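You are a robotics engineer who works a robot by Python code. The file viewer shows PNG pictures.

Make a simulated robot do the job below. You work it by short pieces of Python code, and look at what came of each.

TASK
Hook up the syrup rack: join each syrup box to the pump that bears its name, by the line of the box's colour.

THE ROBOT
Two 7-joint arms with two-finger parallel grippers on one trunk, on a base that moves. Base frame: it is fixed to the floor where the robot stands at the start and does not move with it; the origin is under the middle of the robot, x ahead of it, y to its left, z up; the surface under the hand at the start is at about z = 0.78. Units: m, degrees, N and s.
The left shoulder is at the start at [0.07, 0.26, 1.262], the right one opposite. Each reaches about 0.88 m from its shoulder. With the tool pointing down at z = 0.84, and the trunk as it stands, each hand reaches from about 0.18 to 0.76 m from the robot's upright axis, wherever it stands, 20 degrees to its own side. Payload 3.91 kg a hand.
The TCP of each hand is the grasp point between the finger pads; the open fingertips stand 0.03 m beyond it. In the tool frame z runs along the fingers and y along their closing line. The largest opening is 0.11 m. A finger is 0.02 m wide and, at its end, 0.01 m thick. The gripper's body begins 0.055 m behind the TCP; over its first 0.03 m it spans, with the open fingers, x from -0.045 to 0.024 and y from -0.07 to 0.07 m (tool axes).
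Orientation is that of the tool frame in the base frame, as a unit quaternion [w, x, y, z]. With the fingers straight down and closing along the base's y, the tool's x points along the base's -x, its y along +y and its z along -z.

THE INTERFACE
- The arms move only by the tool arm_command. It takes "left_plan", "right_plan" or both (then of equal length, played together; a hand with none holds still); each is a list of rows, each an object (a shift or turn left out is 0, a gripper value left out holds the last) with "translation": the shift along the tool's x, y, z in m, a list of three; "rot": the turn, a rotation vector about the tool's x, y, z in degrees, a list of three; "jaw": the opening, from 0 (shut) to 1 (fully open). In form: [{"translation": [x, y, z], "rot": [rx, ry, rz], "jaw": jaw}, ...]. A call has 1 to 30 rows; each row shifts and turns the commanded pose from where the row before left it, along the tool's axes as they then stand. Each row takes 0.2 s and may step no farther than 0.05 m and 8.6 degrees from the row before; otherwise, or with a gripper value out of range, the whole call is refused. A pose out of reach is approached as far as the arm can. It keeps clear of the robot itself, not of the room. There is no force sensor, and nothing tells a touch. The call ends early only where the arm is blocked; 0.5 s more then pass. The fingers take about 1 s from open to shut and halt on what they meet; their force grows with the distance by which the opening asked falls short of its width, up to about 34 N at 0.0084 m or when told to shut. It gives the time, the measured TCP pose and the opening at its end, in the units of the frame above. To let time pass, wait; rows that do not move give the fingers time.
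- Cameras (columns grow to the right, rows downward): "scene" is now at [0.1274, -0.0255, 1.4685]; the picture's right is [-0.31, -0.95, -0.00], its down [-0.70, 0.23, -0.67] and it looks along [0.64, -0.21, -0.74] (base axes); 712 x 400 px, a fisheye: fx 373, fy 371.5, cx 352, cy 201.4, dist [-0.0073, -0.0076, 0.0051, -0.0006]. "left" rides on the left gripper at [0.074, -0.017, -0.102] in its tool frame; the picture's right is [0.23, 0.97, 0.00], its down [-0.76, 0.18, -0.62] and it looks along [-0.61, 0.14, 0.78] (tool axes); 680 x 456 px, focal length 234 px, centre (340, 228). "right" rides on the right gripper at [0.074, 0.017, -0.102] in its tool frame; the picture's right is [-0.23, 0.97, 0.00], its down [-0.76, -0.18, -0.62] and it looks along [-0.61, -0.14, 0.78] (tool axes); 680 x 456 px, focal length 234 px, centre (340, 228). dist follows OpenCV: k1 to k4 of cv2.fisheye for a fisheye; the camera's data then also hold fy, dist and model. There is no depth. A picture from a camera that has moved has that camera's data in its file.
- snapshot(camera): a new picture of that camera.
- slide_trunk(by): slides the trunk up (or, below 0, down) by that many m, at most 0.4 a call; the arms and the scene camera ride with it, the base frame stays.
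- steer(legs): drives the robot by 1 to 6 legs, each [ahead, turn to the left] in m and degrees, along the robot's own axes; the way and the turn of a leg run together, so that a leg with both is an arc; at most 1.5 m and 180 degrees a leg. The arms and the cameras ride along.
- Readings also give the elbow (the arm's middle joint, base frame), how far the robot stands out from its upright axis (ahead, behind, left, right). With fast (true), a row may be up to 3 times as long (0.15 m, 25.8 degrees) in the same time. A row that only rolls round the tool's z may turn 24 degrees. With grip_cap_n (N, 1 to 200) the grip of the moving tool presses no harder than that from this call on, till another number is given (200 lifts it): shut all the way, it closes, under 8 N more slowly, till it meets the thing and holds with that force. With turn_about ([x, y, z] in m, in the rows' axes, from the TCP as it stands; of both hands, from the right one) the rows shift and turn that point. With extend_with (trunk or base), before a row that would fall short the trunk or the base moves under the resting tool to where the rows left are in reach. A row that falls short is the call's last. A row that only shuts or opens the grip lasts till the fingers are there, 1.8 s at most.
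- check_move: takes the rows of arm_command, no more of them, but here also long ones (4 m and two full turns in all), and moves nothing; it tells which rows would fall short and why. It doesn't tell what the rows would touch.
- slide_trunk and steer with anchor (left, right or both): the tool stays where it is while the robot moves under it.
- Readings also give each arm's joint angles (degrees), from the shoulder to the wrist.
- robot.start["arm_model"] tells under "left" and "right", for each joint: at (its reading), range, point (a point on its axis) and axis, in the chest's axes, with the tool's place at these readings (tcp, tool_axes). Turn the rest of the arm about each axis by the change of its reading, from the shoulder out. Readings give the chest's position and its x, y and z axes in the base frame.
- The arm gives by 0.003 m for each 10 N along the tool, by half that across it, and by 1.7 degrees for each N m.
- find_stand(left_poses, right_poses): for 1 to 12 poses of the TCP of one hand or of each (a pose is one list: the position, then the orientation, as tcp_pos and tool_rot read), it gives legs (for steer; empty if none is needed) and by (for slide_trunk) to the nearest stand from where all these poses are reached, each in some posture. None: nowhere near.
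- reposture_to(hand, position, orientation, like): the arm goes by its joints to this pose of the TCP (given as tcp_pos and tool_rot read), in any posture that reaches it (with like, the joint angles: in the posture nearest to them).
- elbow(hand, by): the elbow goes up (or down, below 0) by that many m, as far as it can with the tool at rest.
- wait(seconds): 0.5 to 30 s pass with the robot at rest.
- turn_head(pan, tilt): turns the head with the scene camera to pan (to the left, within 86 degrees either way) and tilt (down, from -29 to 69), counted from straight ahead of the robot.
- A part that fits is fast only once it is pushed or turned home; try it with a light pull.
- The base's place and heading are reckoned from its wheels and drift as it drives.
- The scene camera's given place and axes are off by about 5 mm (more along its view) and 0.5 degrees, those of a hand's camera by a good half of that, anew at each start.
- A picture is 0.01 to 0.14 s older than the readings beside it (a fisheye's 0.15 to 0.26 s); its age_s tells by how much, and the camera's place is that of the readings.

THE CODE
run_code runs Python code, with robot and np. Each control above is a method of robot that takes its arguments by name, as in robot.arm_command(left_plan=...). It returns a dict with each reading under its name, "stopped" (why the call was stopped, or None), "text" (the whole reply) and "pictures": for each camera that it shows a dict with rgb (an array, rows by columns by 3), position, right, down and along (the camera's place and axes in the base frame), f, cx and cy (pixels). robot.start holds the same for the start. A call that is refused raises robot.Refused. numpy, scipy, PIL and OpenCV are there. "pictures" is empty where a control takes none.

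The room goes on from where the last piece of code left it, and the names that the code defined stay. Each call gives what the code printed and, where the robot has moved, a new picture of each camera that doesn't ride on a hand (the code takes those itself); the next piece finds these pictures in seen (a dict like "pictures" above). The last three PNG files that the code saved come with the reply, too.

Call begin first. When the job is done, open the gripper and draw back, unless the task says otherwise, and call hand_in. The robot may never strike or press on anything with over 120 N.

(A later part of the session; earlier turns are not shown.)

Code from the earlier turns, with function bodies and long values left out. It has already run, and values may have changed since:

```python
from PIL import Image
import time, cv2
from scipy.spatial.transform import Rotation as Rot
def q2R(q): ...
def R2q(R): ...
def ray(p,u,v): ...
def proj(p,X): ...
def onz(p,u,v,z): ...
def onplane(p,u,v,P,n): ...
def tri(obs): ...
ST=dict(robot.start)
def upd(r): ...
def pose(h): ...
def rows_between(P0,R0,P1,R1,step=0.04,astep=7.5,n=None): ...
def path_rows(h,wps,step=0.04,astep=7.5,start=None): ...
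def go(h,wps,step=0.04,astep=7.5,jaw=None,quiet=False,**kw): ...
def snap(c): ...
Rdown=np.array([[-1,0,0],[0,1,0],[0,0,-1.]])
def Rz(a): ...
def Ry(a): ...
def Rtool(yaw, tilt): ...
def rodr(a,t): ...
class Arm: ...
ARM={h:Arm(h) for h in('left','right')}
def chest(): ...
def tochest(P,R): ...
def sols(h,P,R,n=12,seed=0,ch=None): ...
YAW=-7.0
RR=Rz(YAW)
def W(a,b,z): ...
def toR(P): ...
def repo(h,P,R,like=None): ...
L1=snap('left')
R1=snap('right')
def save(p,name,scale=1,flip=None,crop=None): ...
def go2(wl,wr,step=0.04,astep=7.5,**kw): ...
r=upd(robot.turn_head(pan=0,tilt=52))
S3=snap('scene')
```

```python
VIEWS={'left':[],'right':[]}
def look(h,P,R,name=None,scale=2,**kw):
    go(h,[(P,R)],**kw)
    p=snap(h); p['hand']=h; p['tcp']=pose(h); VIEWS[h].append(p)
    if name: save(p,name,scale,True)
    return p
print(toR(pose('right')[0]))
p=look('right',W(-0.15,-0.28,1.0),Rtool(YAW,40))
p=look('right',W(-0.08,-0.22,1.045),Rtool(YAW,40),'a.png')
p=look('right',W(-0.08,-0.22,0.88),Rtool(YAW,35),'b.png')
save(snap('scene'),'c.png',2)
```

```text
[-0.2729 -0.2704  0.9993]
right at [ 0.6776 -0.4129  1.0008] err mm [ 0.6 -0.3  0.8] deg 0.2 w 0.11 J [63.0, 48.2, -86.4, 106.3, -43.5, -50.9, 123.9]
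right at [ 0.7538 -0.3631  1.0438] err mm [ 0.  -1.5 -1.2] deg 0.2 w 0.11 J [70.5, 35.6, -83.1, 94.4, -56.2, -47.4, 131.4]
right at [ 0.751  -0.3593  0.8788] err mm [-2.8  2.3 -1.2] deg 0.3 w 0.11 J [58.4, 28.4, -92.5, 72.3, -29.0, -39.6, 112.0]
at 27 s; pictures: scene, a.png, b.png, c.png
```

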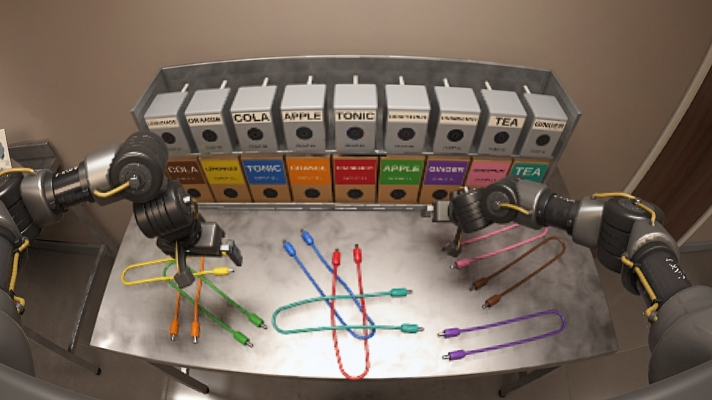

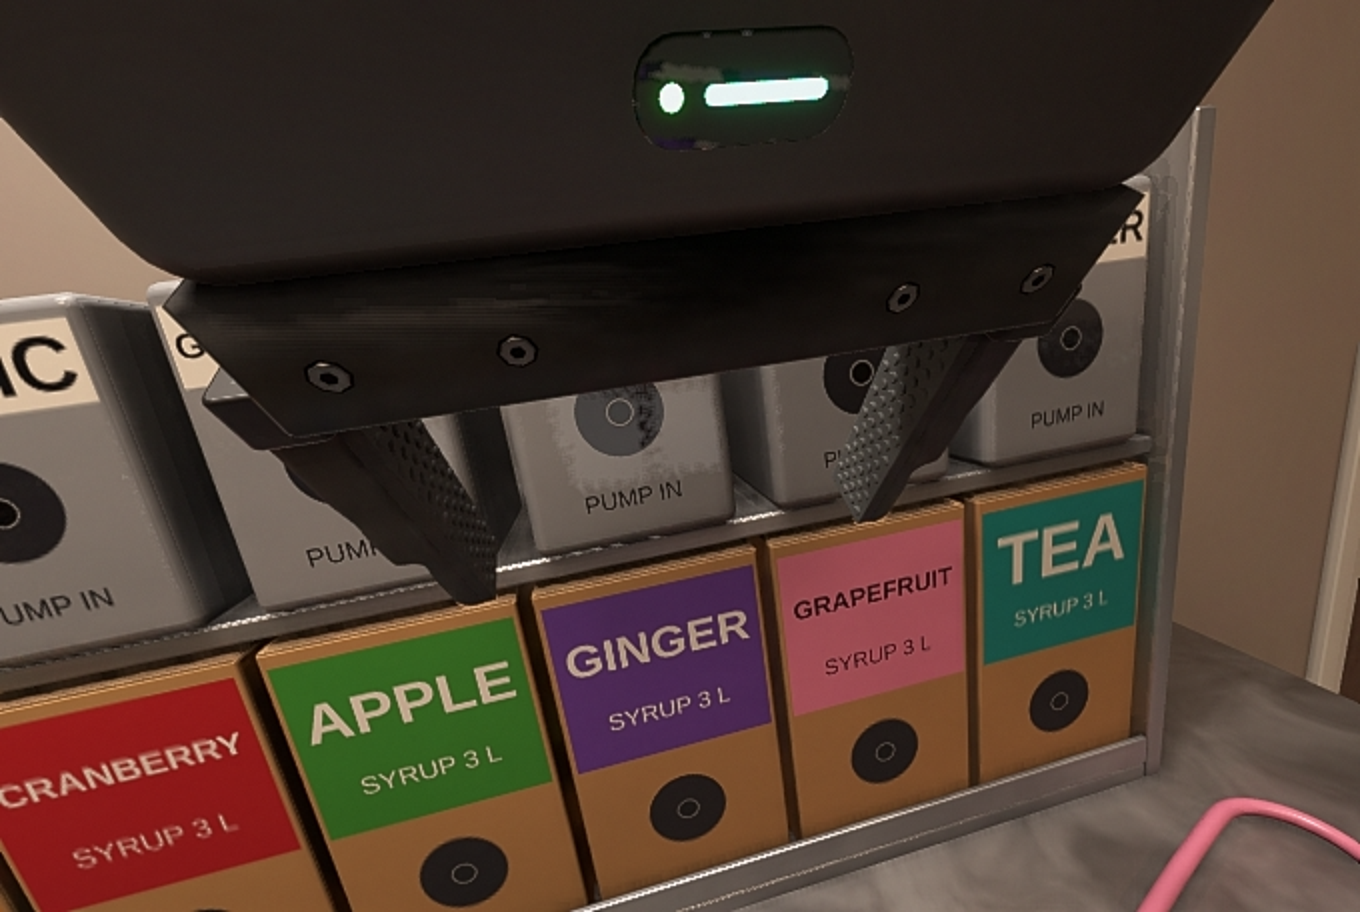

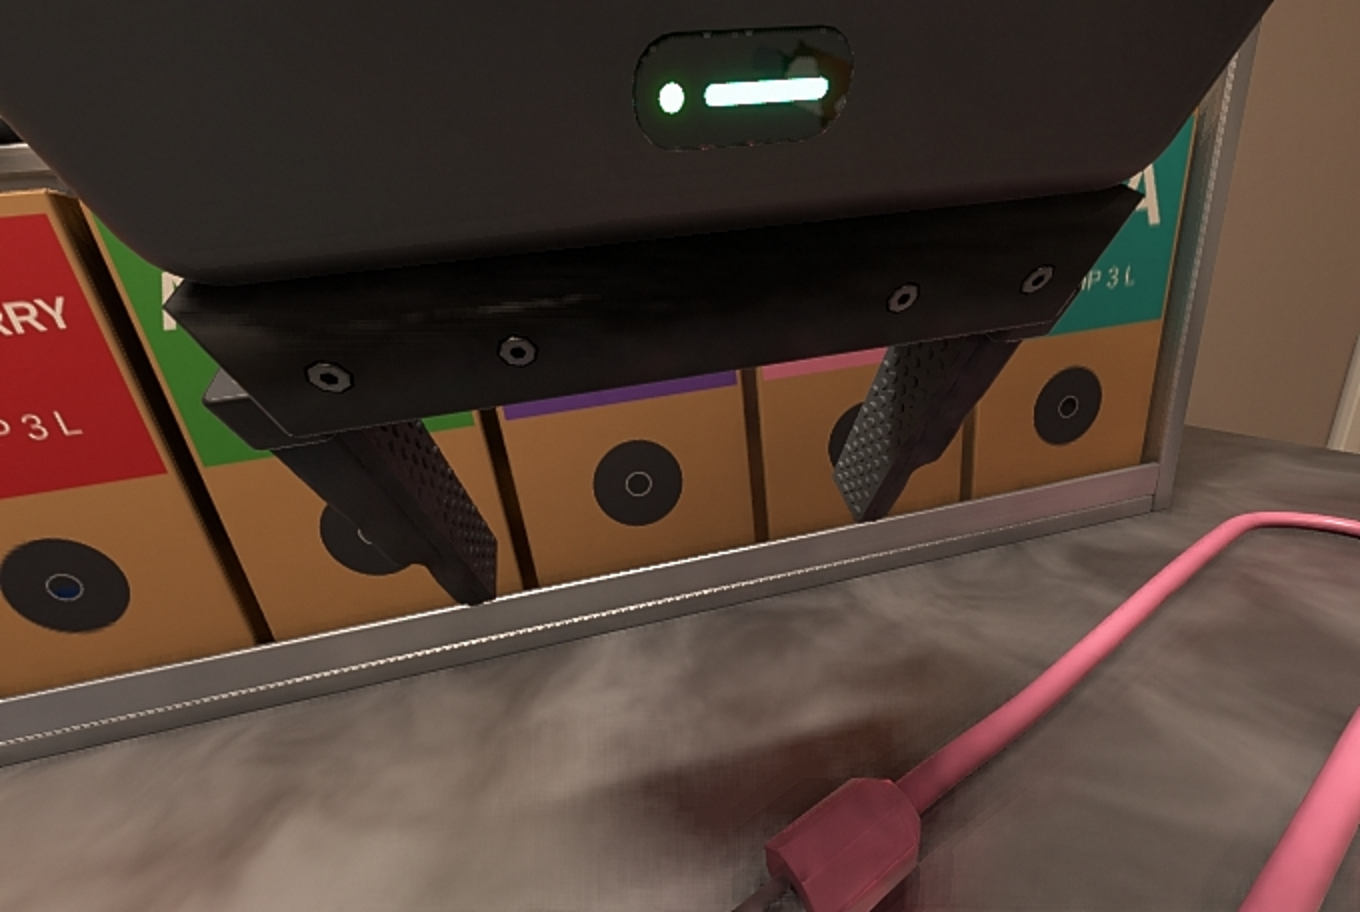

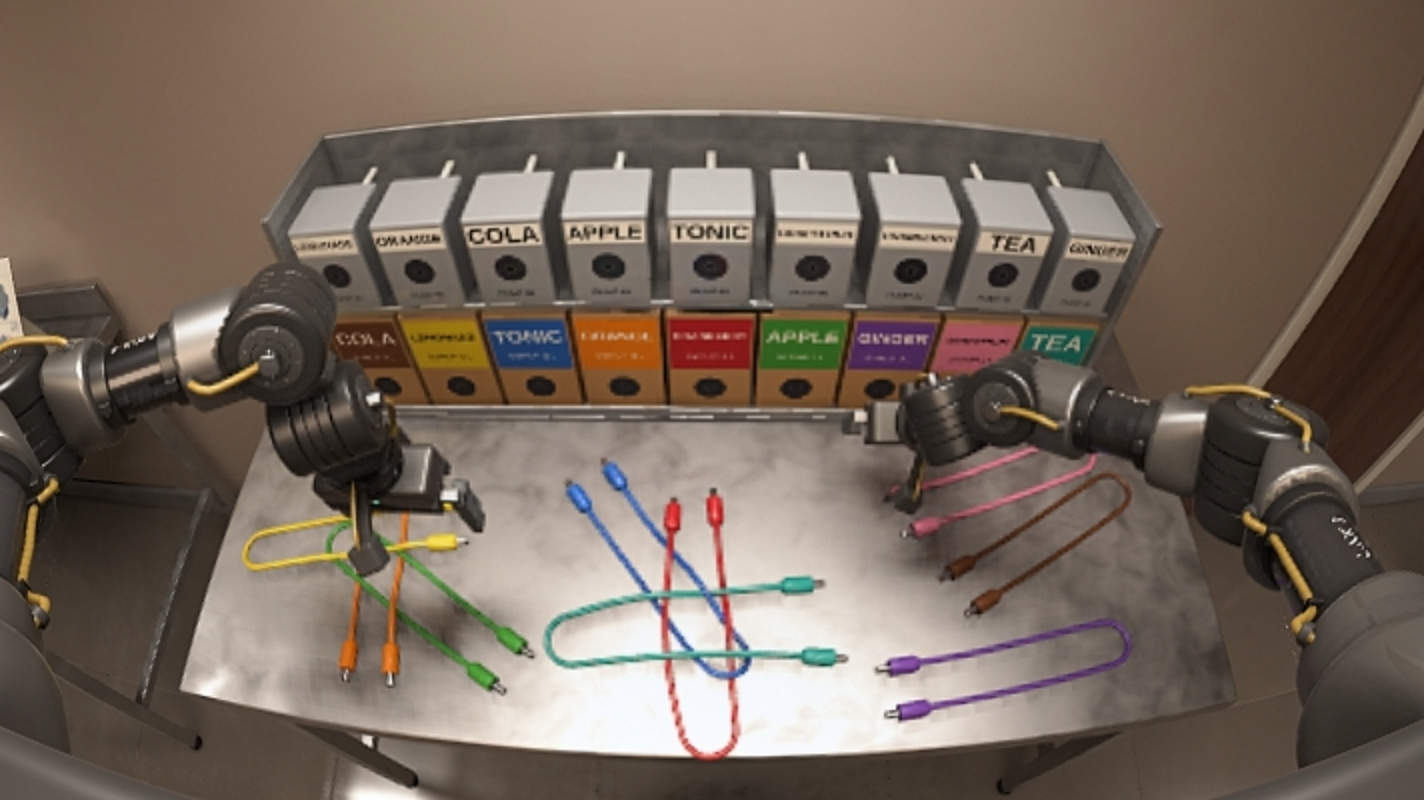

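```python
def wait(t=0.5): return upd(robot.wait(seconds=t))
def err(h,P,R):
    p_,r_=pose(h); return np.round(RR.T@(p_-P)*1000,1),np.round(RR.T@np.degrees(Rot.from_matrix(r_@R.T).as_rotvec()),2)
P,R=W(-0.08,-0.22,0.88),Rtool(YAW,35)
print(err('right',P,R)); wait(); print(err('right',P,R)); 
upd(robot.arm_command(right_plan=[dict(translation=[0,0,0])]*2)); print(err('right',P,R))
upd(robot.arm_command(right_plan=[dict(translation=[0,0,0])]*2)); print(err('right',P,R))
for i in range(3):
    go('right',[(P,R)],quiet=True); print('go',err('right',P,R),ST['right_joint angles']); wait(); print('  w',err('right',P,R))
P=W(-0.12,-0.22,0.90)
for i in range(3):
    go('right',[(P,R)],quiet=True); print('go',err('right',P,R),ST['right_joint angles']); wait(); print('  w',err('right',P,R))
```

```text
(array([-3. ,  2. , -1.2]), array([-0.29, -0.11, -0.06]))
(array([-3.1,  2.3, -0.8]), array([-0.11,  0.01,  0.11]))
(array([-3.1,  2.3, -0.7]), array([-0.11,  0.01,  0.11]))
(array([-3.1,  2.3, -0.7]), array([-0.11,  0.01,  0.11]))
go (array([ 2.6, -0.4, -0.1]), array([-0.11,  0.01,  0.11])) [58.6, 28.2, -92.2, 71.4, -29.3, -38.9, 111.7]
  w (array([ 2.6, -0.5,  0.1]), array([-0.11,  0.01,  0.11]))
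go (array([ 0.8, -0.5, -0.7]), array([-0.18, -0.25, -0.4 ])) [58.4, 28.2, -92.0, 71.8, -29.5, -39.6, 112.2]
  w (array([-1.4, -0.1, -0.3]), array([-0.22, -0.1 , -0.28]))
go (array([ 1.3, -0.8,  0.4]), array([ 0.4 , -0.07,  0.03])) [58.4, 28.6, -92.0, 71.9, -29.2, -38.7, 111.7]
  w (array([ 1.3, -0.7,  0.4]), array([ 0.4 , -0.07,  0.03]))
go (array([-2.4, -0.3,  0.9]), array([-0.17, -0.36, -0.03])) [58.6, 33.4, -91.9, 85.5, -33.7, -46.6, 117.7]
  w (array([-2.2, -0.2,  0.7]), array([-0.19,  0.01, -0.03]))
go (array([ 1. ,  0.8, -2. ]), array([-0.08,  0.01,  0.  ])) [58.7, 33.1, -91.8, 84.8, -33.7, -46.2, 117.5]
  w (array([ 1. ,  0.9, -1.9]), array([-0.08,  0.01,  0.  ]))
go (array([0.4, 0.5, 0.7]), array([-0.29, -0.11, -0.06])) [58.7, 33.4, -91.7, 85.2, -33.9, -46.3, 117.6]
  w (array([-0.2, -0.6,  1.1]), array([-0.18, -0.1 , -0.03]))
at 36 s; pictures: scene
```

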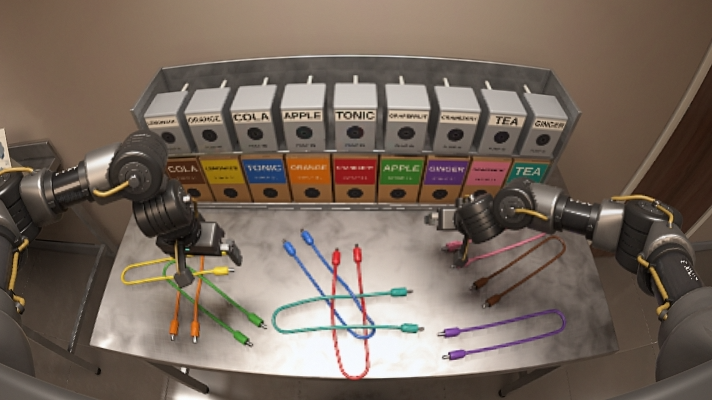

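```python
def skew(v): return np.array([[0,-v[2],v[1]],[v[2],0,-v[0]],[-v[1],v[0],0.]])
CMD={}
MN=np.diag([0.0012**2]*3+[np.radians(0.17)**2]*3)
def reset_cmd(h):
    P,R=pose(h); CMD[h]=dict(P=P,R=R,C=MN*1.5)
def cmd(h): return CMD[h]['P'].copy(),CMD[h]['R'].copy()
def apply_rows(h,rows):
    c=CMD[h]; P0=c['P'].copy()
    for r in rows:
        c['P']=c['P']+c['R']@np.array(r.get('translation',[0,0,0]),float)
        c['R']=c['R']@Rot.from_rotvec(np.radians(np.array(r.get('rot',[0,0,0]),float))).as_matrix()
    F=np.eye(6);F[:3,3:]=-skew(c['P']-P0); d=np.linalg.norm(c['P']-P0)
    c['C']=F@c['C']@F.T+np.diag([(0.00005+0.001*d)**2]*3+[np.radians(0.01+0.1*d)**2]*3)
def resid(h):
    c=CMD[h];P,R=pose(h); return np.r_[P-c['P'],Rot.from_matrix(R@c['R'].T).as_rotvec()]
def fuse(h):
    c=CMD[h]; y=resid(h)
    if np.linalg.norm(y[:3])>0.007 or np.linalg.norm(y[3:])>np.radians(1.5):
        print('!! big residual',h,np.round(RR.T@y[:3]*1000,1),np.round(np.degrees(RR.T@y[3:]),1)); return False
    K=c['C']@np.linalg.inv(c['C']+MN); x=K@y
    c['P']=c['P']+x[:3]; c['R']=Rot.from_rotvec(x[3:]).as_matrix()@c['R']; c['C']=(np.eye(6)-K)@c['C']; return True
class Short(Exception): pass
def send(plans,free=True,**kw):
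    n=max(len(v) for v in plans.values())
    plans={h:v+[dict(translation=[0,0,0])]*(n-len(v)) for h,v in plans.items()}
    for i in range(0,n,30):
        r=upd(robot.arm_command(**{h+'_plan':v[i:i+30] for h,v in plans.items()},**kw))
        bad=r['stopped'] or 'out of reach' in r['text'] or 'short by' in r['text']
        if bad:
            for h in plans: reset_cmd(h)
            print(r['text']); raise Short()
        for h,v in plans.items():
            apply_rows(h,v[i:i+30])
            if free and not fuse(h): reset_cmd(h)
    return r
def go(h,wps,step=0.04,astep=7.5,jaw=None,quiet=True,free=True,check=True,**kw):
    rows=path_rows(h,wps,step,astep,start=cmd(h))
    if check and len(rows)>1:
        t=robot.check_move(**{h+'_plan':path_rows(h,wps,9,999,start=cmd(h)) if len(rows)>30 else rows})['text']
        if 'would fall short' in t: print(t); raise Short()
    if jaw is not None: rows[0]['jaw']=jaw
    r=send({h:rows},free,**kw)
    if not quiet: info(h)
    return r
def info(h):
    P,R=cmd(h); y=resid(h)
    print(h,'cmd',toR(P),'res',np.round(RR.T@y[:3]*1000,1),np.round(np.degrees(RR.T@y[3:]),1),'w',ST[h+'_gripper_width'],'J',ST[h+'_joint angles'])
_repo=repo
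def repo(h,P,R,like=None):
    r=_repo(h,P,R,like); reset_cmd(h); return r
def snap(c):
    p=robot.snapshot(camera=c)['pictures'][c]
    if c!='scene':
        p['hand']=c; p['tcp']=pose(c); p['cmd']=cmd(c); p['w']=ST[c+'_gripper_width']
    return p
def look(h,P,R,name=None,scale=2,**kw):
    go(h,[(P,R)],**kw); wait(0.5); 
    p=snap(h); VIEWS[h].append(p)
    if name: save(p,name,scale,True)
    return p
for h in ARM: reset_cmd(h)
VIEWS={'left':[],'right':[]}
def Rroll(yaw,tilt,roll): return Rz(yaw)@Rot.from_euler('x',roll,degrees=True).as_matrix()@Ry(-tilt)@Rdown
for h,sg in (('right',-1),('left',1)):
    for (a,b,z,yw,tl,rl_) in [(-0.15,0.25,1.0,0,45,0),(-0.09,0.28,0.92,0,35,0),(-0.08,0.38,0.90,20,30,0),(-0.10,0.30,0.92,-25,45,0),(-0.10,0.16,0.92,-20,20,0),(-0.10,0.10,0.96,0,50,15),(-0.08,0.16,1.10,-10,35,-15),(-0.08,0.28,1.12,15,45,10),(-0.08,0.38,1.10,0,55,-15),(-0.2,0.30,1.08,0,50,0)]:
        try:
            look(h,W(a,sg*b,z),Rroll(YAW+sg*yw,tl,sg*rl_)); info(h)
        except Short: print('skip')
```

```text
right cmd [-0.1491 -0.2512  1.0007] res [ 0.2 -0.5  0.5] [0.1 0.1 0. ] w 0.11 J [63.0, 45.6, -90.3, 108.1, -35.4, -57.5, 121.7]
right cmd [-0.0898 -0.2795  0.9193] res [ 0.6  1.  -0.9] [-0.   0.2  0. ] w 0.11 J [61.7, 37.9, -91.3, 81.0, -33.7, -37.6, 113.7]
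right cmd [-0.0799 -0.3796  0.8995] res [ 0.5  1.5 -0.6] [-0.1 -0.1 -0.1] w 0.11 J [60.0, 38.5, -85.7, 67.6, -41.6, -35.4, 124.4]
right cmd [-0.1001 -0.3004  0.9199] res [-0.3 -1.5 -0.6] [ 0.2 -0.1 -0. ] w 0.11 J [59.8, 47.5, -98.6, 82.9, -8.9, -16.4, 83.7]
right cmd [-0.1    -0.16    0.9201] res [0.2 0.2 0.2] [ 0.1 -0.   0.2] w 0.11 J [69.4, 22.1, -96.0, 70.3, -51.2, -21.6, 111.5]
right cmd [-0.0999 -0.0999  0.9599] res [-0.5  1.5 -0. ] [-0. -0. -0.] w 0.11 J [65.9, 13.4, -99.3, 81.8, -47.1, -70.6, 131.1]
right cmd [-0.0801 -0.1599  1.1001] res [-0.8  0.9  0.7] [ 0.  -0.1  0.1] w 0.11 J [75.2, 35.3, -79.2, 94.2, -55.9, -26.3, 130.5]
right cmd [-0.0801 -0.2798  1.1201] res [-0.3  1.   0.6] [-0.1 -0.  -0.1] w 0.11 J [85.6, 31.1, -94.5, 95.8, -83.8, -50.4, 166.1]
right cmd [-0.0803 -0.3802  1.1   ] res [-1.4 -1.8 -0. ] [-0. -0. -0.] w 0.11 J [70.8, 63.0, -91.9, 100.9, -14.8, -28.5, 112.6]
right cmd [-0.2005 -0.2998  1.0798] res [-1.2 -0.4 -1.2] [ 0.   0.  -0.1] w 0.11 J [74.6, 58.2, -98.7, 126.9, -38.6, -62.0, 130.2]
left cmd [-0.1502  0.2511  1.0004] res [-0.3  0.5  0.4] [ 0.  -0.1  0. ] w 0.1099 J [65.7, 42.6, -94.7, 107.3, -34.8, -58.4, 124.0]
left cmd [-0.0901  0.2798  0.9201] res [-0.2 -0.6  0.3] [ 0.  -0.1  0.1] w 0.1099 J [64.3, 35.5, -95.3, 80.9, -33.6, -37.8, 116.7]
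left cmd [-0.0798  0.3799  0.9003] res [ 0.6 -0.3  0.7] [ 0.  -0.   0.1] w 0.1099 J [62.2, 36.2, -89.6, 66.9, -41.5, -34.2, 126.8]
left cmd [-0.1001  0.3     0.9202] res [-0.3  0.4  0.6] [-0.2  0.   0. ] w 0.1099 J [62.6, 44.6, -102.9, 82.2, -8.1, -17.0, 86.1]
left cmd [-0.1003  0.1598  0.9196] res [-0.9 -1.3 -1.2] [-0.1 -0.1 -0.3] w 0.1099 J [71.2, 18.9, -99.6, 68.8, -50.2, -19.9, 113.6]
left cmd [-0.1002  0.1001  0.9599] res [-0.6  0.4 -0.4] [-0.   0.2 -0.1] w 0.1099 J [67.7, 10.1, -102.1, 79.6, -49.0, -68.3, 134.8]
left cmd [-0.0801  0.16    1.0997] res [-0.6  0.6 -1.3] [ 0.  -0.1 -0.1] w 0.1099 J [78.5, 32.7, -84.9, 93.0, -53.1, -25.2, 132.5]
left cmd [-0.0795  0.2801  1.1198] res [ 1.8  0.2 -1.1] [ 0.1  0.2 -0. ] w 0.1099 J [87.8, 28.0, -97.4, 94.0, -82.1, -48.3, 166.4]
left cmd [-0.0801  0.38    1.1   ] res [-0.8  0.7 -0.1] [0.1 0.  0.1] w 0.1099 J [74.8, 60.2, -96.9, 101.0, -14.3, -30.1, 114.8]
left cmd [-0.1998  0.3002  1.08  ] res [ 2.  -1.2 -0.4] [-0.2 -0.1  0. ] w 0.1099 J [78.6, 53.8, -102.6, 125.9, -41.7, -62.2, 136.0]
at 76 s; pictures: scene
```

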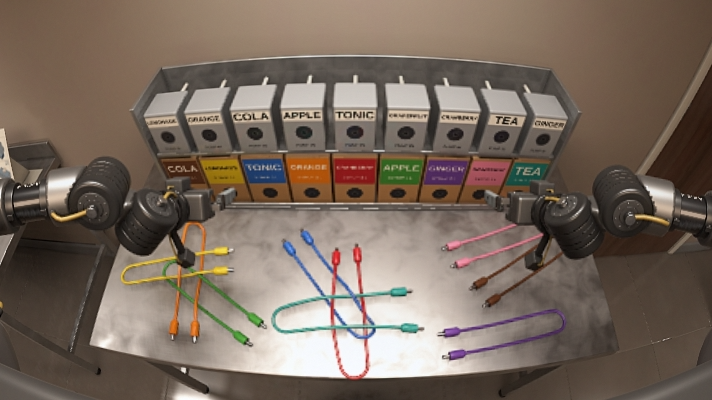

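```python
from scipy.optimize import least_squares
from scipy.ndimage import map_coordinates, gaussian_filter
HE={}
for h in ARM:
    ts=[];rs=[]
    for p in VIEWS[h]:
        P,R=p['tcp']; ts.append(R.T@(p['position']-P)); rs.append(R.T@np.stack([p['right'],p['down'],p['along']],1))
    HE[h]=dict(t=np.mean(ts,0),R=Rot.from_matrix(np.array(rs)).mean().as_matrix(),f=233.8)
    print(h,HE[h],np.std(ts,0))
HE0={h:dict(v) for h,v in HE.items()}
def camat(p,P,R,he=None):
    he=he or HE[p['hand']]; q=dict(p); Rc=R@he['R']
    q['position']=P+R@he['t']; q['right'],q['down'],q['along']=Rc.T; q['f']=he['f']; return q
def cam(p): return camat(p,*p['cmd'])
SOCK={}
for i in range(1,10):
    SOCK['B%d'%i]=W(0,(5-i)*0.11,0.845); SOCK['P%d'%i]=W(0.006,(5-i)*0.11,1.047)
def rectify(p,C,e1,e2,half,res,order=1):
    n=int(half/res); g=np.arange(-n,n+1)*res
    X=C+g[None,:,None]*e1+g[:,None,None]*e2
    uv=proj(p,X.reshape(-1,3)).reshape(2*n+1,2*n+1,2).astype(np.float32)
    return cv2.remap(p['rgb'],uv[...,0]-PO,uv[...,1]-PO,cv2.INTER_CUBIC,borderValue=0),uv
PO=0.0
def det_disc(p,C,r0=0.0195,search=0.012,dbg=False):
    e1,e2=-RR[:,1],np.array([0,0,-1.])
    if (C-p['position'])@p['along']<0.04: return None
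    c=proj(p,C)[0]; H,Wd=p['rgb'].shape[:2]
    if not(5<c[0]<Wd-5 and 5<c[1]<H-5): return None
    res=0.0004
    im,uv=rectify(p,C,e1,e2,r0+search+0.004,res); n=im.shape[0]//2
    g=gaussian_filter(im[...,0].astype(float),1.2); g=np.log(g+25)
    gy,gx=np.gradient(g); th=np.linspace(0,2*np.pi,72,endpoint=False); cs,sn=np.cos(th),np.sin(th)
    m=int(search/res); ii=np.arange(-m,m+1,2); X,Y=np.meshgrid(ii,ii); r=r0/res
    px=np.rint(n+X[...,None]+r*cs).astype(int); py=np.rint(n+Y[...,None]+r*sn).astype(int)
    sc=np.clip(gx[py,px]*cs+gy[py,px]*sn,-0.03,0.06).mean(-1); k=np.unravel_index(sc.argmax(),sc.shape)
    cx,cy=n+X[k],n+Y[k]
    g2=gaussian_filter(im[...,0].astype(float),1.0)
    for it in range(2):
        rr=np.arange(r-7,r+7.01,0.25); prof=map_coordinates(g2,[cy+rr[None]*sn[:,None],cx+rr[None]*cs[:,None]],order=1)
        d=np.gradient(prof,axis=1); j=d.argmax(1); con=prof[:,-4:].mean(1)-prof[:,:4].mean(1)
        wgt=np.clip(d-0.5*d.max(1,keepdims=True),0,None); re=(wgt*rr).sum(1)/(wgt.sum(1)+1e-9)
        ex,ey=cx+re*cs,cy+re*sn
        uu=map_coordinates(uv[...,0],[ey,ex],order=1); vv=map_coordinates(uv[...,1],[ey,ex],order=1)
        ok=(con>max(14,0.5*np.percentile(con,80)))&(j>3)&(j<len(rr)-4)&(uu>3)&(uu<Wd-4)&(vv>3)&(vv<H-4)
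        if ok.sum()<36: return None
        f=lambda x: np.hypot(ex[ok]-x[0],ey[ok]-x[1])-x[2]
        sol=least_squares(f,[cx,cy,r],loss='cauchy',f_scale=0.7); cx,cy,r=sol.x
    e=f(sol.x); nin=int((np.abs(e)<1.5).sum())
    X=C+(cx-n)*res*e1+(cy-n)*res*e2
    out=dict(uv=proj(p,X)[0],X=X,r=r*res,n=nin,rms=np.sqrt(np.mean(e[np.abs(e)<1.5]**2))*res if nin else 1)
    if dbg: out['im']=im
    return out
def detect_all(p,keys=None,nmin=58,**kw):
    out={}
    for k in keys or SOCK:
        if np.linalg.norm(SOCK[k]-p['position'])>0.5: continue
        d=det_disc(p,SOCK[k],**kw)
        if d and d['n']>=nmin and abs(d['r']-kw.get('r0',0.0195))<0.002: out[k]=d
    return out
for h in ARM:
    for p in VIEWS[h]:
        p['det']=detect_all(cam(p))
        print(h,{k:(round(d['r']*1000,1),np.round((RR.T@(d['X']-SOCK[k]))[1:]*1000).tolist()) for k,d in p['det'].items()})
```

```text
left {'t': array([ 0.0734, -0.0171, -0.1012]), 'R': array([[ 0.2275, -0.762 , -0.6062],
       [ 0.9738,  0.1775,  0.1423],
       [-0.0009, -0.6227,  0.7824]]), 'f': 233.8} [0.0008 0.0007 0.0006]
right {'t': array([ 0.0731,  0.0166, -0.1012]), 'R': array([[-0.2279, -0.7613, -0.607 ],
       [ 0.9737, -0.1782, -0.1421],
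       [-0.    , -0.6234,  0.7819]]), 'f': 233.8} [0.0009 0.0007 0.0009]
left {'B1': (np.float64(19.8), [10.0, 3.0]), 'B2': (np.float64(19.8), [10.0, 3.0]), 'B3': (np.float64(19.9), [9.0, 3.0]), 'B4': (np.float64(19.9), [9.0, 4.0]), 'B5': (np.float64(19.9), [8.0, 4.0]), 'P5': (np.float64(18.9), [4.0, 8.0])}
left {'B1': (np.float64(19.7), [10.0, 5.0]), 'B2': (np.float64(19.8), [10.0, 5.0]), 'B3': (np.float64(19.8), [10.0, 5.0]), 'B4': (np.float64(19.8), [10.0, 5.0])}
left {'B1': (np.float64(19.9), [11.0, 5.0]), 'B3': (np.float64(19.9), [11.0, 5.0])}
left {'B1': (np.float64(19.9), [12.0, 5.0]), 'B2': (np.float64(19.9), [11.0, 5.0]), 'B3': (np.float64(19.8), [11.0, 5.0]), 'B5': (np.float64(19.8), [11.0, 4.0])}
left {'B2': (np.float64(19.9), [13.0, 6.0]), 'B4': (np.float64(19.8), [12.0, 6.0]), 'B7': (np.float64(19.6), [14.0, 7.0])}
left {'B1': (np.float64(19.8), [10.0, 5.0]), 'B2': (np.float64(19.8), [10.0, 5.0]), 'B3': (np.float64(19.8), [10.0, 6.0]), 'B4': (np.float64(19.8), [10.0, 6.0]), 'B5': (np.float64(19.8), [10.0, 6.0]), 'B6': (np.float64(19.8), [10.0, 6.0])}
left {'B2': (np.float64(20.0), [11.0, 3.0]), 'B3': (np.float64(19.9), [10.0, 3.0]), 'B4': (np.float64(19.9), [9.0, 4.0]), 'P4': (np.float64(19.0), [8.0, 5.0]), 'B5': (np.float64(19.8), [9.0, 4.0]), 'P5': (np.float64(19.0), [5.0, 5.0]), 'P6': (np.float64(18.9), [2.0, 6.0]), 'P7': (np.float64(18.9), [-1.0, 6.0])}
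left {'B1': (np.float64(19.8), [11.0, 3.0]), 'P2': (np.float64(19.2), [15.0, 5.0]), 'P3': (np.float64(19.2), [10.0, 5.0])}
left {'P2': (np.float64(19.0), [9.0, 7.0]), 'P3': (np.float64(18.9), [6.0, 7.0])}
left {'B1': (np.float64(19.9), [14.0, 4.0]), 'B2': (np.float64(19.9), [13.0, 4.0]), 'P2': (np.float64(18.9), [14.0, 7.0]), 'B3': (np.float64(19.9), [12.0, 3.0]), 'P3': (np.float64(18.9), [11.0, 7.0]), 'B4': (np.float64(19.9), [11.0, 3.0]), 'P5': (np.float64(18.9), [5.0, 7.0])}
right {'B5': (np.float64(19.9), [10.0, 4.0]), 'B6': (np.float64(20.0), [10.0, 3.0]), 'B7': (np.float64(20.1), [9.0, 2.0]), 'B8': (np.float64(20.2), [7.0, 1.0]), 'B9': (np.float64(20.3), [5.0, 0.0])}
right {'B6': (np.float64(20.2), [10.0, 4.0]), 'B8': (np.float64(20.5), [6.0, 2.0]), 'B9': (np.float64(20.6), [2.0, 1.0])}
right {'B9': (np.float64(20.6), [5.0, 1.0])}
right {'B5': (np.float64(19.9), [12.0, 3.0]), 'B7': (np.float64(20.2), [11.0, 2.0]), 'B8': (np.float64(20.3), [9.0, 2.0]), 'B9': (np.float64(20.4), [7.0, 1.0])}
right {'B3': (np.float64(19.6), [6.0, 5.0]), 'B6': (np.float64(20.2), [8.0, 2.0]), 'B8': (np.float64(20.5), [3.0, 0.0])}
right {'B4': (np.float64(20.0), [10.0, 5.0]), 'B5': (np.float64(20.1), [9.0, 4.0]), 'B6': (np.float64(20.1), [8.0, 3.0]), 'B7': (np.float64(20.2), [6.0, 2.0]), 'B8': (np.float64(20.3), [4.0, 1.0]), 'B9': (np.float64(20.3), [2.0, -0.0]), 'P9': (np.float64(19.5), [-10.0, 9.0])}
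right {'B5': (np.float64(19.9), [9.0, 3.0]), 'P5': (np.float64(19.1), [14.0, 4.0]), 'B6': (np.float64(20.1), [9.0, 1.0]), 'P6': (np.float64(19.2), [11.0, 3.0]), 'B7': (np.float64(20.3), [8.0, -2.0]), 'B8': (np.float64(20.5), [5.0, -4.0]), 'P8': (np.float64(19.6), [-0.0, 1.0])}
right {'P7': (np.float64(19.4), [9.0, 4.0]), 'P8': (np.float64(19.5), [3.0, 3.0]), 'P9': (np.float64(19.6), [-3.0, 2.0])}
right {'P8': (np.float64(19.3), [13.0, 5.0]), 'P9': (np.float64(19.4), [8.0, 4.0])}
right {'B6': (np.float64(20.0), [12.0, 4.0]), 'P6': (np.float64(19.0), [14.0, 8.0]), 'B7': (np.float64(20.1), [11.0, 3.0]), 'B8': (np.float64(20.2), [10.0, 2.0]), 'P8': (np.float64(19.2), [8.0, 7.0]), 'B9': (np.float64(20.2), [8.0, 1.0])}
at 76 s; pictures: none, as the robot has not moved
```

```python
KEYS=list(SOCK)
def bundle(views,sp=0.0005,sa=0.08,fitf=False):
    nv=len(views); X0=np.array([SOCK[k] for k in KEYS])
    def unpack(x):
        he={}
        for j,h in enumerate(ARM):
            y=x[7*j:7*j+7]; he[h]=dict(t=HE0[h]['t']+y[:3]*1e-3,R=HE0[h]['R']@Rot.from_rotvec(np.radians(y[3:6])).as_matrix(),f=233.8+y[6])
        return he,X0+x[14:14+54].reshape(-1,3)*1e-3,x[68:].reshape(nv,6)
    def f(x):
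        he,X,dv=unpack(x); r=[]
        for p,d in zip(views,dv):
            P,R=p['cmd']; q=camat(p,P+d[:3]*1e-3,Rot.from_rotvec(np.radians(d[3:])).as_matrix()@R,he[p['hand']])
            ks=list(p['det'])
            if ks: r.append(((proj(q,X[[KEYS.index(k) for k in ks]])-np.array([p['det'][k]['uv'] for k in ks]))/0.15).ravel())
        r.append((dv/np.array([sp*1e3]*3+[sa]*3)).ravel()); r.append(x[14:68]/30)
        r.append(x[:14]/np.array(([3]*3+[0.35]*3+[1 if fitf else 0.01])*2))
        return np.concatenate(r)
    sol=least_squares(f,np.zeros(68+6*nv),loss='soft_l1',f_scale=2)
    return unpack(sol.x),sol
allv=VIEWS['left']+VIEWS['right']
for it in range(2):
    (he,X,dv),sol=bundle(allv,fitf=(it==1))
    n=sum(2*len(p['det']) for p in allv); print('rms px',np.sqrt(np.mean(sol.fun[:n]**2))*0.15,'he',sol.x[:14],'dv',dv.std(0))
    HE=he
    cnt={k:sum(k in p['det'] for p in allv) for k in KEYS}
    for k,x in zip(KEYS,X):
        if cnt[k]>=2: SOCK[k]=x
    for k in KEYS:
        if cnt[k]<2: i=int(k[1]); j=i+1 if i<5 else i-1; SOCK[k]=SOCK['B%d'%i]+SOCK['P%d'%j]-SOCK['B%d'%j]
    for p in allv:
        q=cam(p); p['det']={**detect_all(q,[k for k in KEYS if k[0]=='B'],r0=0.0199,search=0.005),**detect_all(q,[k for k in KEYS if k[0]=='P'],r0=0.019,search=0.005,nmin=52)}
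(he,X,dv),sol=bundle(allv); HE=he
n=sum(2*len(p['det']) for p in allv); print('rms px',np.sqrt(np.mean(sol.fun[:n]**2))*0.15,'he',sol.x[:14],'dv',dv.std(0))
for k,x in zip(KEYS,X): print(k,np.round(toR(x)*1000,1),sum(k in p['det'] for p in allv),np.round(np.mean([p['det'][k]['r'] for p in allv if k in p['det']] or [0])*1000,2))
print(np.round(dv,2))
```

```text
rms px 0.041326792934088676 he [ 0.2426 -0.5634  0.4038 -0.101  -0.2667  0.0358 -0.     -2.2561  1.0976 -0.3323  0.0261 -0.0157 -0.3912 -0.0001] dv [0.4227 0.6141 0.3918 0.0732 0.0296 0.0739]
rms px 0.044623754855910115 he [-0.0034 -0.3282  0.1872 -0.0693 -0.2727  0.0423 -0.0121 -2.4413  0.793  -0.7294  0.0803  0.045  -0.3588  0.0442] dv [0.5062 0.6986 0.3891 0.0739 0.0439 0.0696]
rms px 0.04445094675396271 he [-0.0006 -0.336   0.177  -0.0698 -0.2723  0.0427 -0.     -2.4617  0.7859 -0.6955  0.0783  0.0445 -0.3589  0.    ] dv [0.506  0.6996 0.3892 0.0739 0.0439 0.0695]
B1 [  0.9 449.4 850.1] 7 19.74
P1 [   0.2  449.7 1055.5] 2 18.34
B2 [  0.4 339.3 850.2] 7 19.78
P2 [  -0.3  339.4 1055.5] 5 18.42
B3 [  0.1 229.2 850.2] 8 19.8
P3 [   0.3  229.2 1055.3] 4 18.47
B4 [ -0.5 119.  850.3] 7 19.81
P4 [  -0.4  119.1 1055.4] 2 18.32
B5 [ -1.    8.9 850.4] 8 19.81
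P5 [  -1.3    9.1 1055.6] 6 18.46
B6 [  -1.7 -101.   850.6] 8 19.86
P6 [  -1.8 -100.8 1055.8] 3 18.39
B7 [  -2.4 -211.   850.9] 6 19.82
P7 [  -2.2 -210.7 1055.9] 4 18.45
B8 [  -3.1 -321.   851.1] 7 19.94
P8 [  -3.2 -320.7 1056. ] 4 18.52
B9 [  -3.6 -431.1  851.1] 6 19.97
P9 [  -4.  -430.2 1056. ] 4 18.45
[[ 0.16  1.    0.89  0.01 -0.04  0.09]
 [-0.4   0.13  0.34 -0.   -0.    0.05]
 [ 0.16 -0.45 -0.14 -0.02  0.   -0.02]
 [ 0.46 -0.42 -0.06 -0.14  0.   -0.  ]
 [-0.72 -0.97 -0.63 -0.    0.04 -0.22]
 [-0.76  0.47 -0.14 -0.02  0.08  0.02]
 [-0.66  0.53 -0.07  0.09 -0.09 -0.08]
 [ 0.36  0.11  0.31  0.06  0.    0.04]
 [-0.05  0.61 -0.27  0.04  0.01  0.  ]
 [ 0.97 -1.1  -0.01 -0.18  0.    0.03]
 [ 0.17 -0.18  0.25  0.07  0.12  0.01]
 [ 0.9   0.51 -0.71  0.01  0.    0.01]
 [ 0.42  0.17  0.44 -0.01 -0.02  0.02]
 [ 0.17 -0.94  0.38  0.12 -0.04 -0.08]
 [-0.23  0.2   0.28  0.07 -0.01  0.04]
 [ 0.22  0.23  0.1  -0.12  0.03 -0.09]
 [-0.75  0.97 -0.02  0.04 -0.05  0.09]
 [-0.3   0.4  -0.11 -0.03  0.02  0.01]
 [-0.44 -1.62 -0.18  0.    0.01 -0.04]
 [ 0.32 -0.59 -0.69 -0.06  0.01 -0.03]]
at 76 s; pictures: none, as the robot has not moved
```

```python
XB=np.array([toR(x) for x in X]); sl=np.polyfit(XB[:,1],XB[:,0],1); print(sl)
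On=W(sl[1],XB[:,1].mean(),0); YAW=YAW-np.degrees(np.arctan(sl[0])); O=On; RR=Rz(YAW); print(O,YAW)
print(np.round(np.array([toR(x) for x in X])*1000,1)[[0,1,8,9,16,17]])
ZB,ZP=0.8506,1.0556
for i in range(1,10):
    SOCK['B%d'%i]=W(0,(5-i)*0.11,ZB); SOCK['P%d'%i]=W(0,(5-i)*0.11,ZP)
def topview(p,a0,a1,b0,b1,z=0.79,res=0.001,grid=0.05,name=None,draw=None):
    aa=np.arange(a1,a0,-res); bb=np.arange(b1,b0,-res)
    Xw=O+np.stack(np.broadcast_arrays(aa[:,None],bb[None,:],z),-1)@RR.T
    uv=proj(p,Xw.reshape(-1,3)).reshape(len(aa),len(bb),2).astype(np.float32)
    uv[((Xw-p['position'])@p['along'])<0.01]=-10
    im=cv2.remap(p['rgb'],uv[...,0],uv[...,1],cv2.INTER_CUBIC,borderValue=0)
    im=np.ascontiguousarray(im)
    if grid:
        for a in np.arange(np.ceil(a0/grid),a1/grid+1e-6)*grid:
            y=int(round((a1-a)/res)); cv2.line(im,(0,y),(8,y),(0,255,255),1); cv2.putText(im,'%.2f'%a,(10,y+4),0,0.4,(0,255,255),1)
            for b in np.arange(np.ceil(b0/grid),b1/grid+1e-6)*grid:
                x=int(round((b1-b)/res)); cv2.drawMarker(im,(x,y),(0,255,255),cv2.MARKER_CROSS,5,1)
        for b in np.arange(np.ceil(b0/grid),b1/grid+1e-6)*grid:
            x=int(round((b1-b)/res)); cv2.putText(im,'%.2f'%b,(x-16,12),0,0.4,(0,255,255),1)
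    if draw:
        for A,B in draw:
            A,B=toR(A),toR(B); cv2.line(im,(int(round((b1-A[1])/res)),int(round((a1-A[0])/res))),(int(round((b1-B[1])/res)),int(round((a1-B[0])/res))),(255,255,255),1,cv2.LINE_AA)
    if name: Image.fromarray(im).save(name)
    return im
print(toR(onz(S3,905/2,663/2,0.79)),toR(onz(S3,915/2,708/2,0.79)))
pa=look('right',W(-0.33,-0.27,0.90),Rtool(YAW,5),'a.png')
pb=look('right',W(-0.37,-0.27,0.86),Rtool(YAW,15),'b.png')
topview(cam(pb),-0.48,-0.28,-0.42,-0.15,res=0.00025,grid=0.02,name='c.png');
```

```text
[ 0.005  -0.0014]
[ 0.8598 -0.1437  0.    ] -7.2867581820799785
[[   0.   440.2  850.1]
 [  -0.7  440.5 1055.5]
 [   0.4   -0.3  850.4]
 [   0.1   -0.1 1055.6]
 [  -0.  -440.3  851.1]
 [  -0.4 -439.4 1056. ]]
[-0.3532 -0.2272  0.79  ] [-0.4073 -0.2337  0.79  ]
at 81 s; pictures: scene, a.png, b.png, c.png
```

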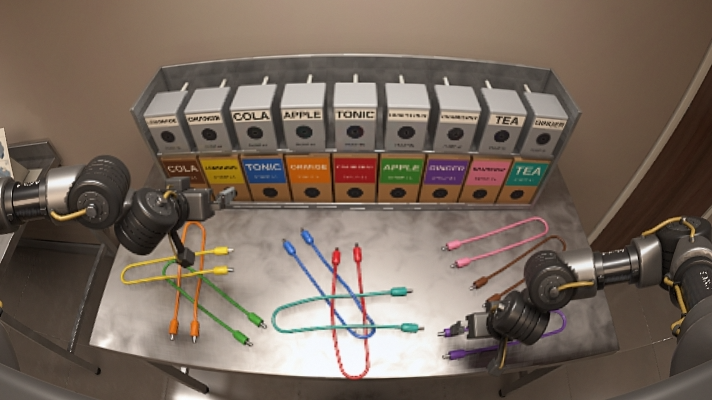

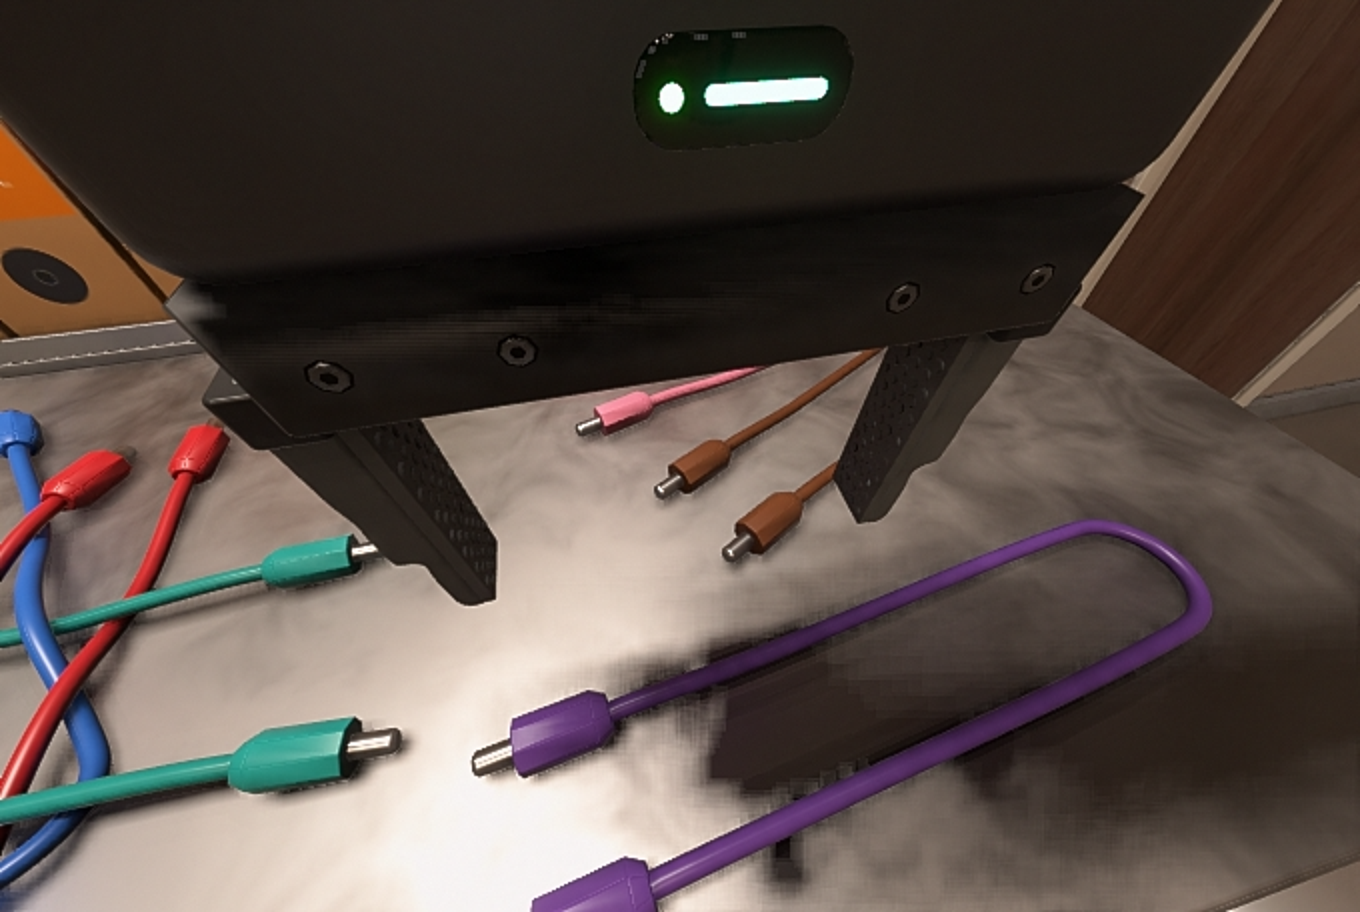

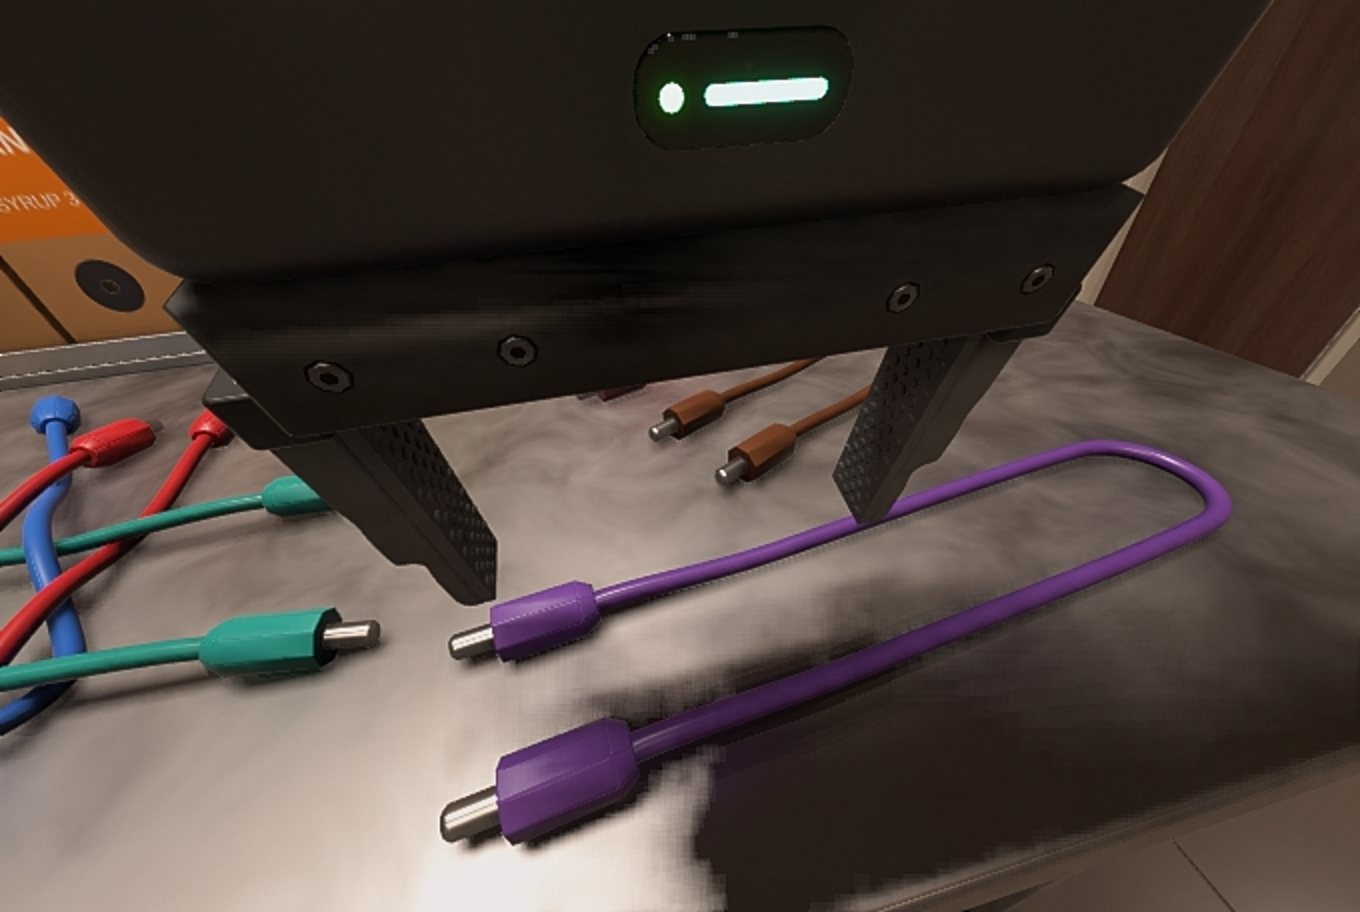

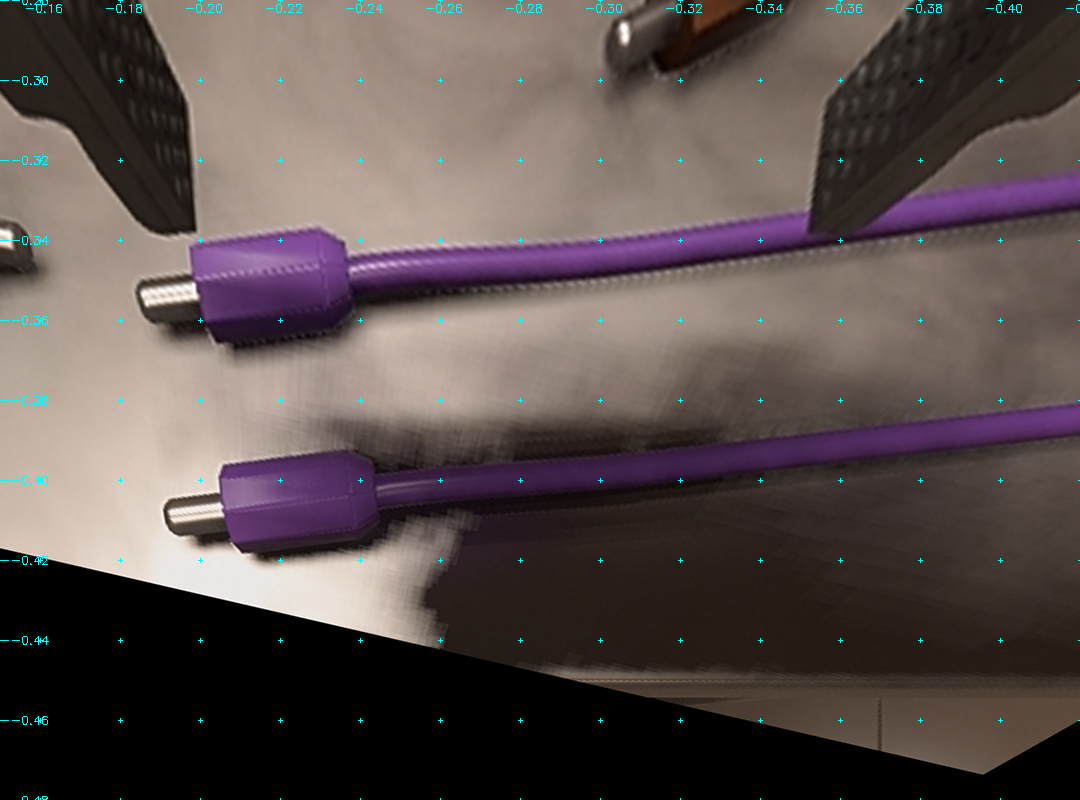

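```python
def px(x,y): return (680-(x+0.5)/2-0.5+0.0, 456-(y+0.5)/2-0.5+0.0)   # from the 2x, turned picture to raw pixel
ca,cb=cam(pa),cam(pb)
for nm,A,B in [('tip',(474,765),(451,648)),('rear',(611,711),(595,601)),('tealtip',(399,740),(377,632)),('tealrear',(229,768),(201,650)),('browntip',(727,552),(722,477))]:
    X_,e=tri([(ca,*px(*A)),(cb,*px(*B))]); print(nm,toR(X_),e)
from scipy.spatial import ConvexHull
PD=dict(r=0.0095,L=0.030,Lt=0.007,rt=0.006,rp=0.004,Lp=0.017)
def plug_pts(F,R,d=None,roll=0.0):
    # F: centre of the body's front face, R[:,0]: axis toward the tip
    d=d or PD; th=np.radians(22.5+45*np.arange(8)+roll); k=1/np.cos(np.radians(22.5))
    ring=lambda x,r,t: np.stack([np.full(len(t),x),r*np.cos(t),r*np.sin(t)],1)
    body=np.vstack([ring(0,d['r']*k,th),ring(-d['L'],d['r']*k,th),ring(-d['L']-d['Lt'],d['rt']*k,th)])
    t2=np.linspace(0,2*np.pi,16,endpoint=False)
    pin=np.vstack([ring(0,d['rp'],t2),ring(d['Lp']-0.002,d['rp'],t2),ring(d['Lp'],d['rp']-0.0015,t2)])
    return F+body@R.T,F+pin@R.T
def draw_plug(p,F,R,name=None,half=50,scale=8,d=None,roll=0,extra=None,C=None):
    body,pin=plug_pts(F,R,d,roll); c=proj(p,F-0.01*R[:,0] if C is None else C)[0]; x0,y0=int(c[0])-half,int(c[1])-half
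    im=np.array(Image.fromarray(p['rgb']).crop((x0,y0,x0+2*half,y0+2*half)).resize((2*half*scale,)*2,Image.BICUBIC))
    im=(255*(im/255.)**0.75).astype(np.uint8)
    T=lambda uv:((uv-[x0,y0]+0.5)*scale-0.5)
    for pts,col in((body,(255,255,255)),(pin,(0,255,255))):
        uv=T(proj(p,pts)); hl=uv[ConvexHull(uv).vertices]; cv2.polylines(im,[np.rint(hl*16).astype(np.int32)],True,col,1,cv2.LINE_AA,4)
    for pts in extra or []:
        cv2.polylines(im,[np.rint(T(proj(p,pts))*16).astype(np.int32)],True,(255,255,0),1,cv2.LINE_AA,4)
    if p.get('model')!='fisheye': im=im[::-1,::-1]
    if name: Image.fromarray(im).save(name)
    return im
def Rplug(yaw,pitch=0): return Rz(yaw)@Ry(-pitch)
```

```text
tip [-0.3568 -0.185   0.7917] [[-1.5, 0.6], [1.6, -0.4]]
rear [-0.3505 -0.2365  0.7921] [[-0.9, 0.2], [0.9, -0.2]]
tealtip [-0.341  -0.155   0.7891] [[-1.6, 0.7], [1.7, -0.4]]
tealrear [-0.3388 -0.0997  0.7966] [[-2.0, 0.9], [2.1, -0.5]]
browntip [-0.2904 -0.3034  0.7892] [[-1.5, 0.2], [1.5, -0.2]]
at 81 s; pictures: none, as the robot has not moved
```

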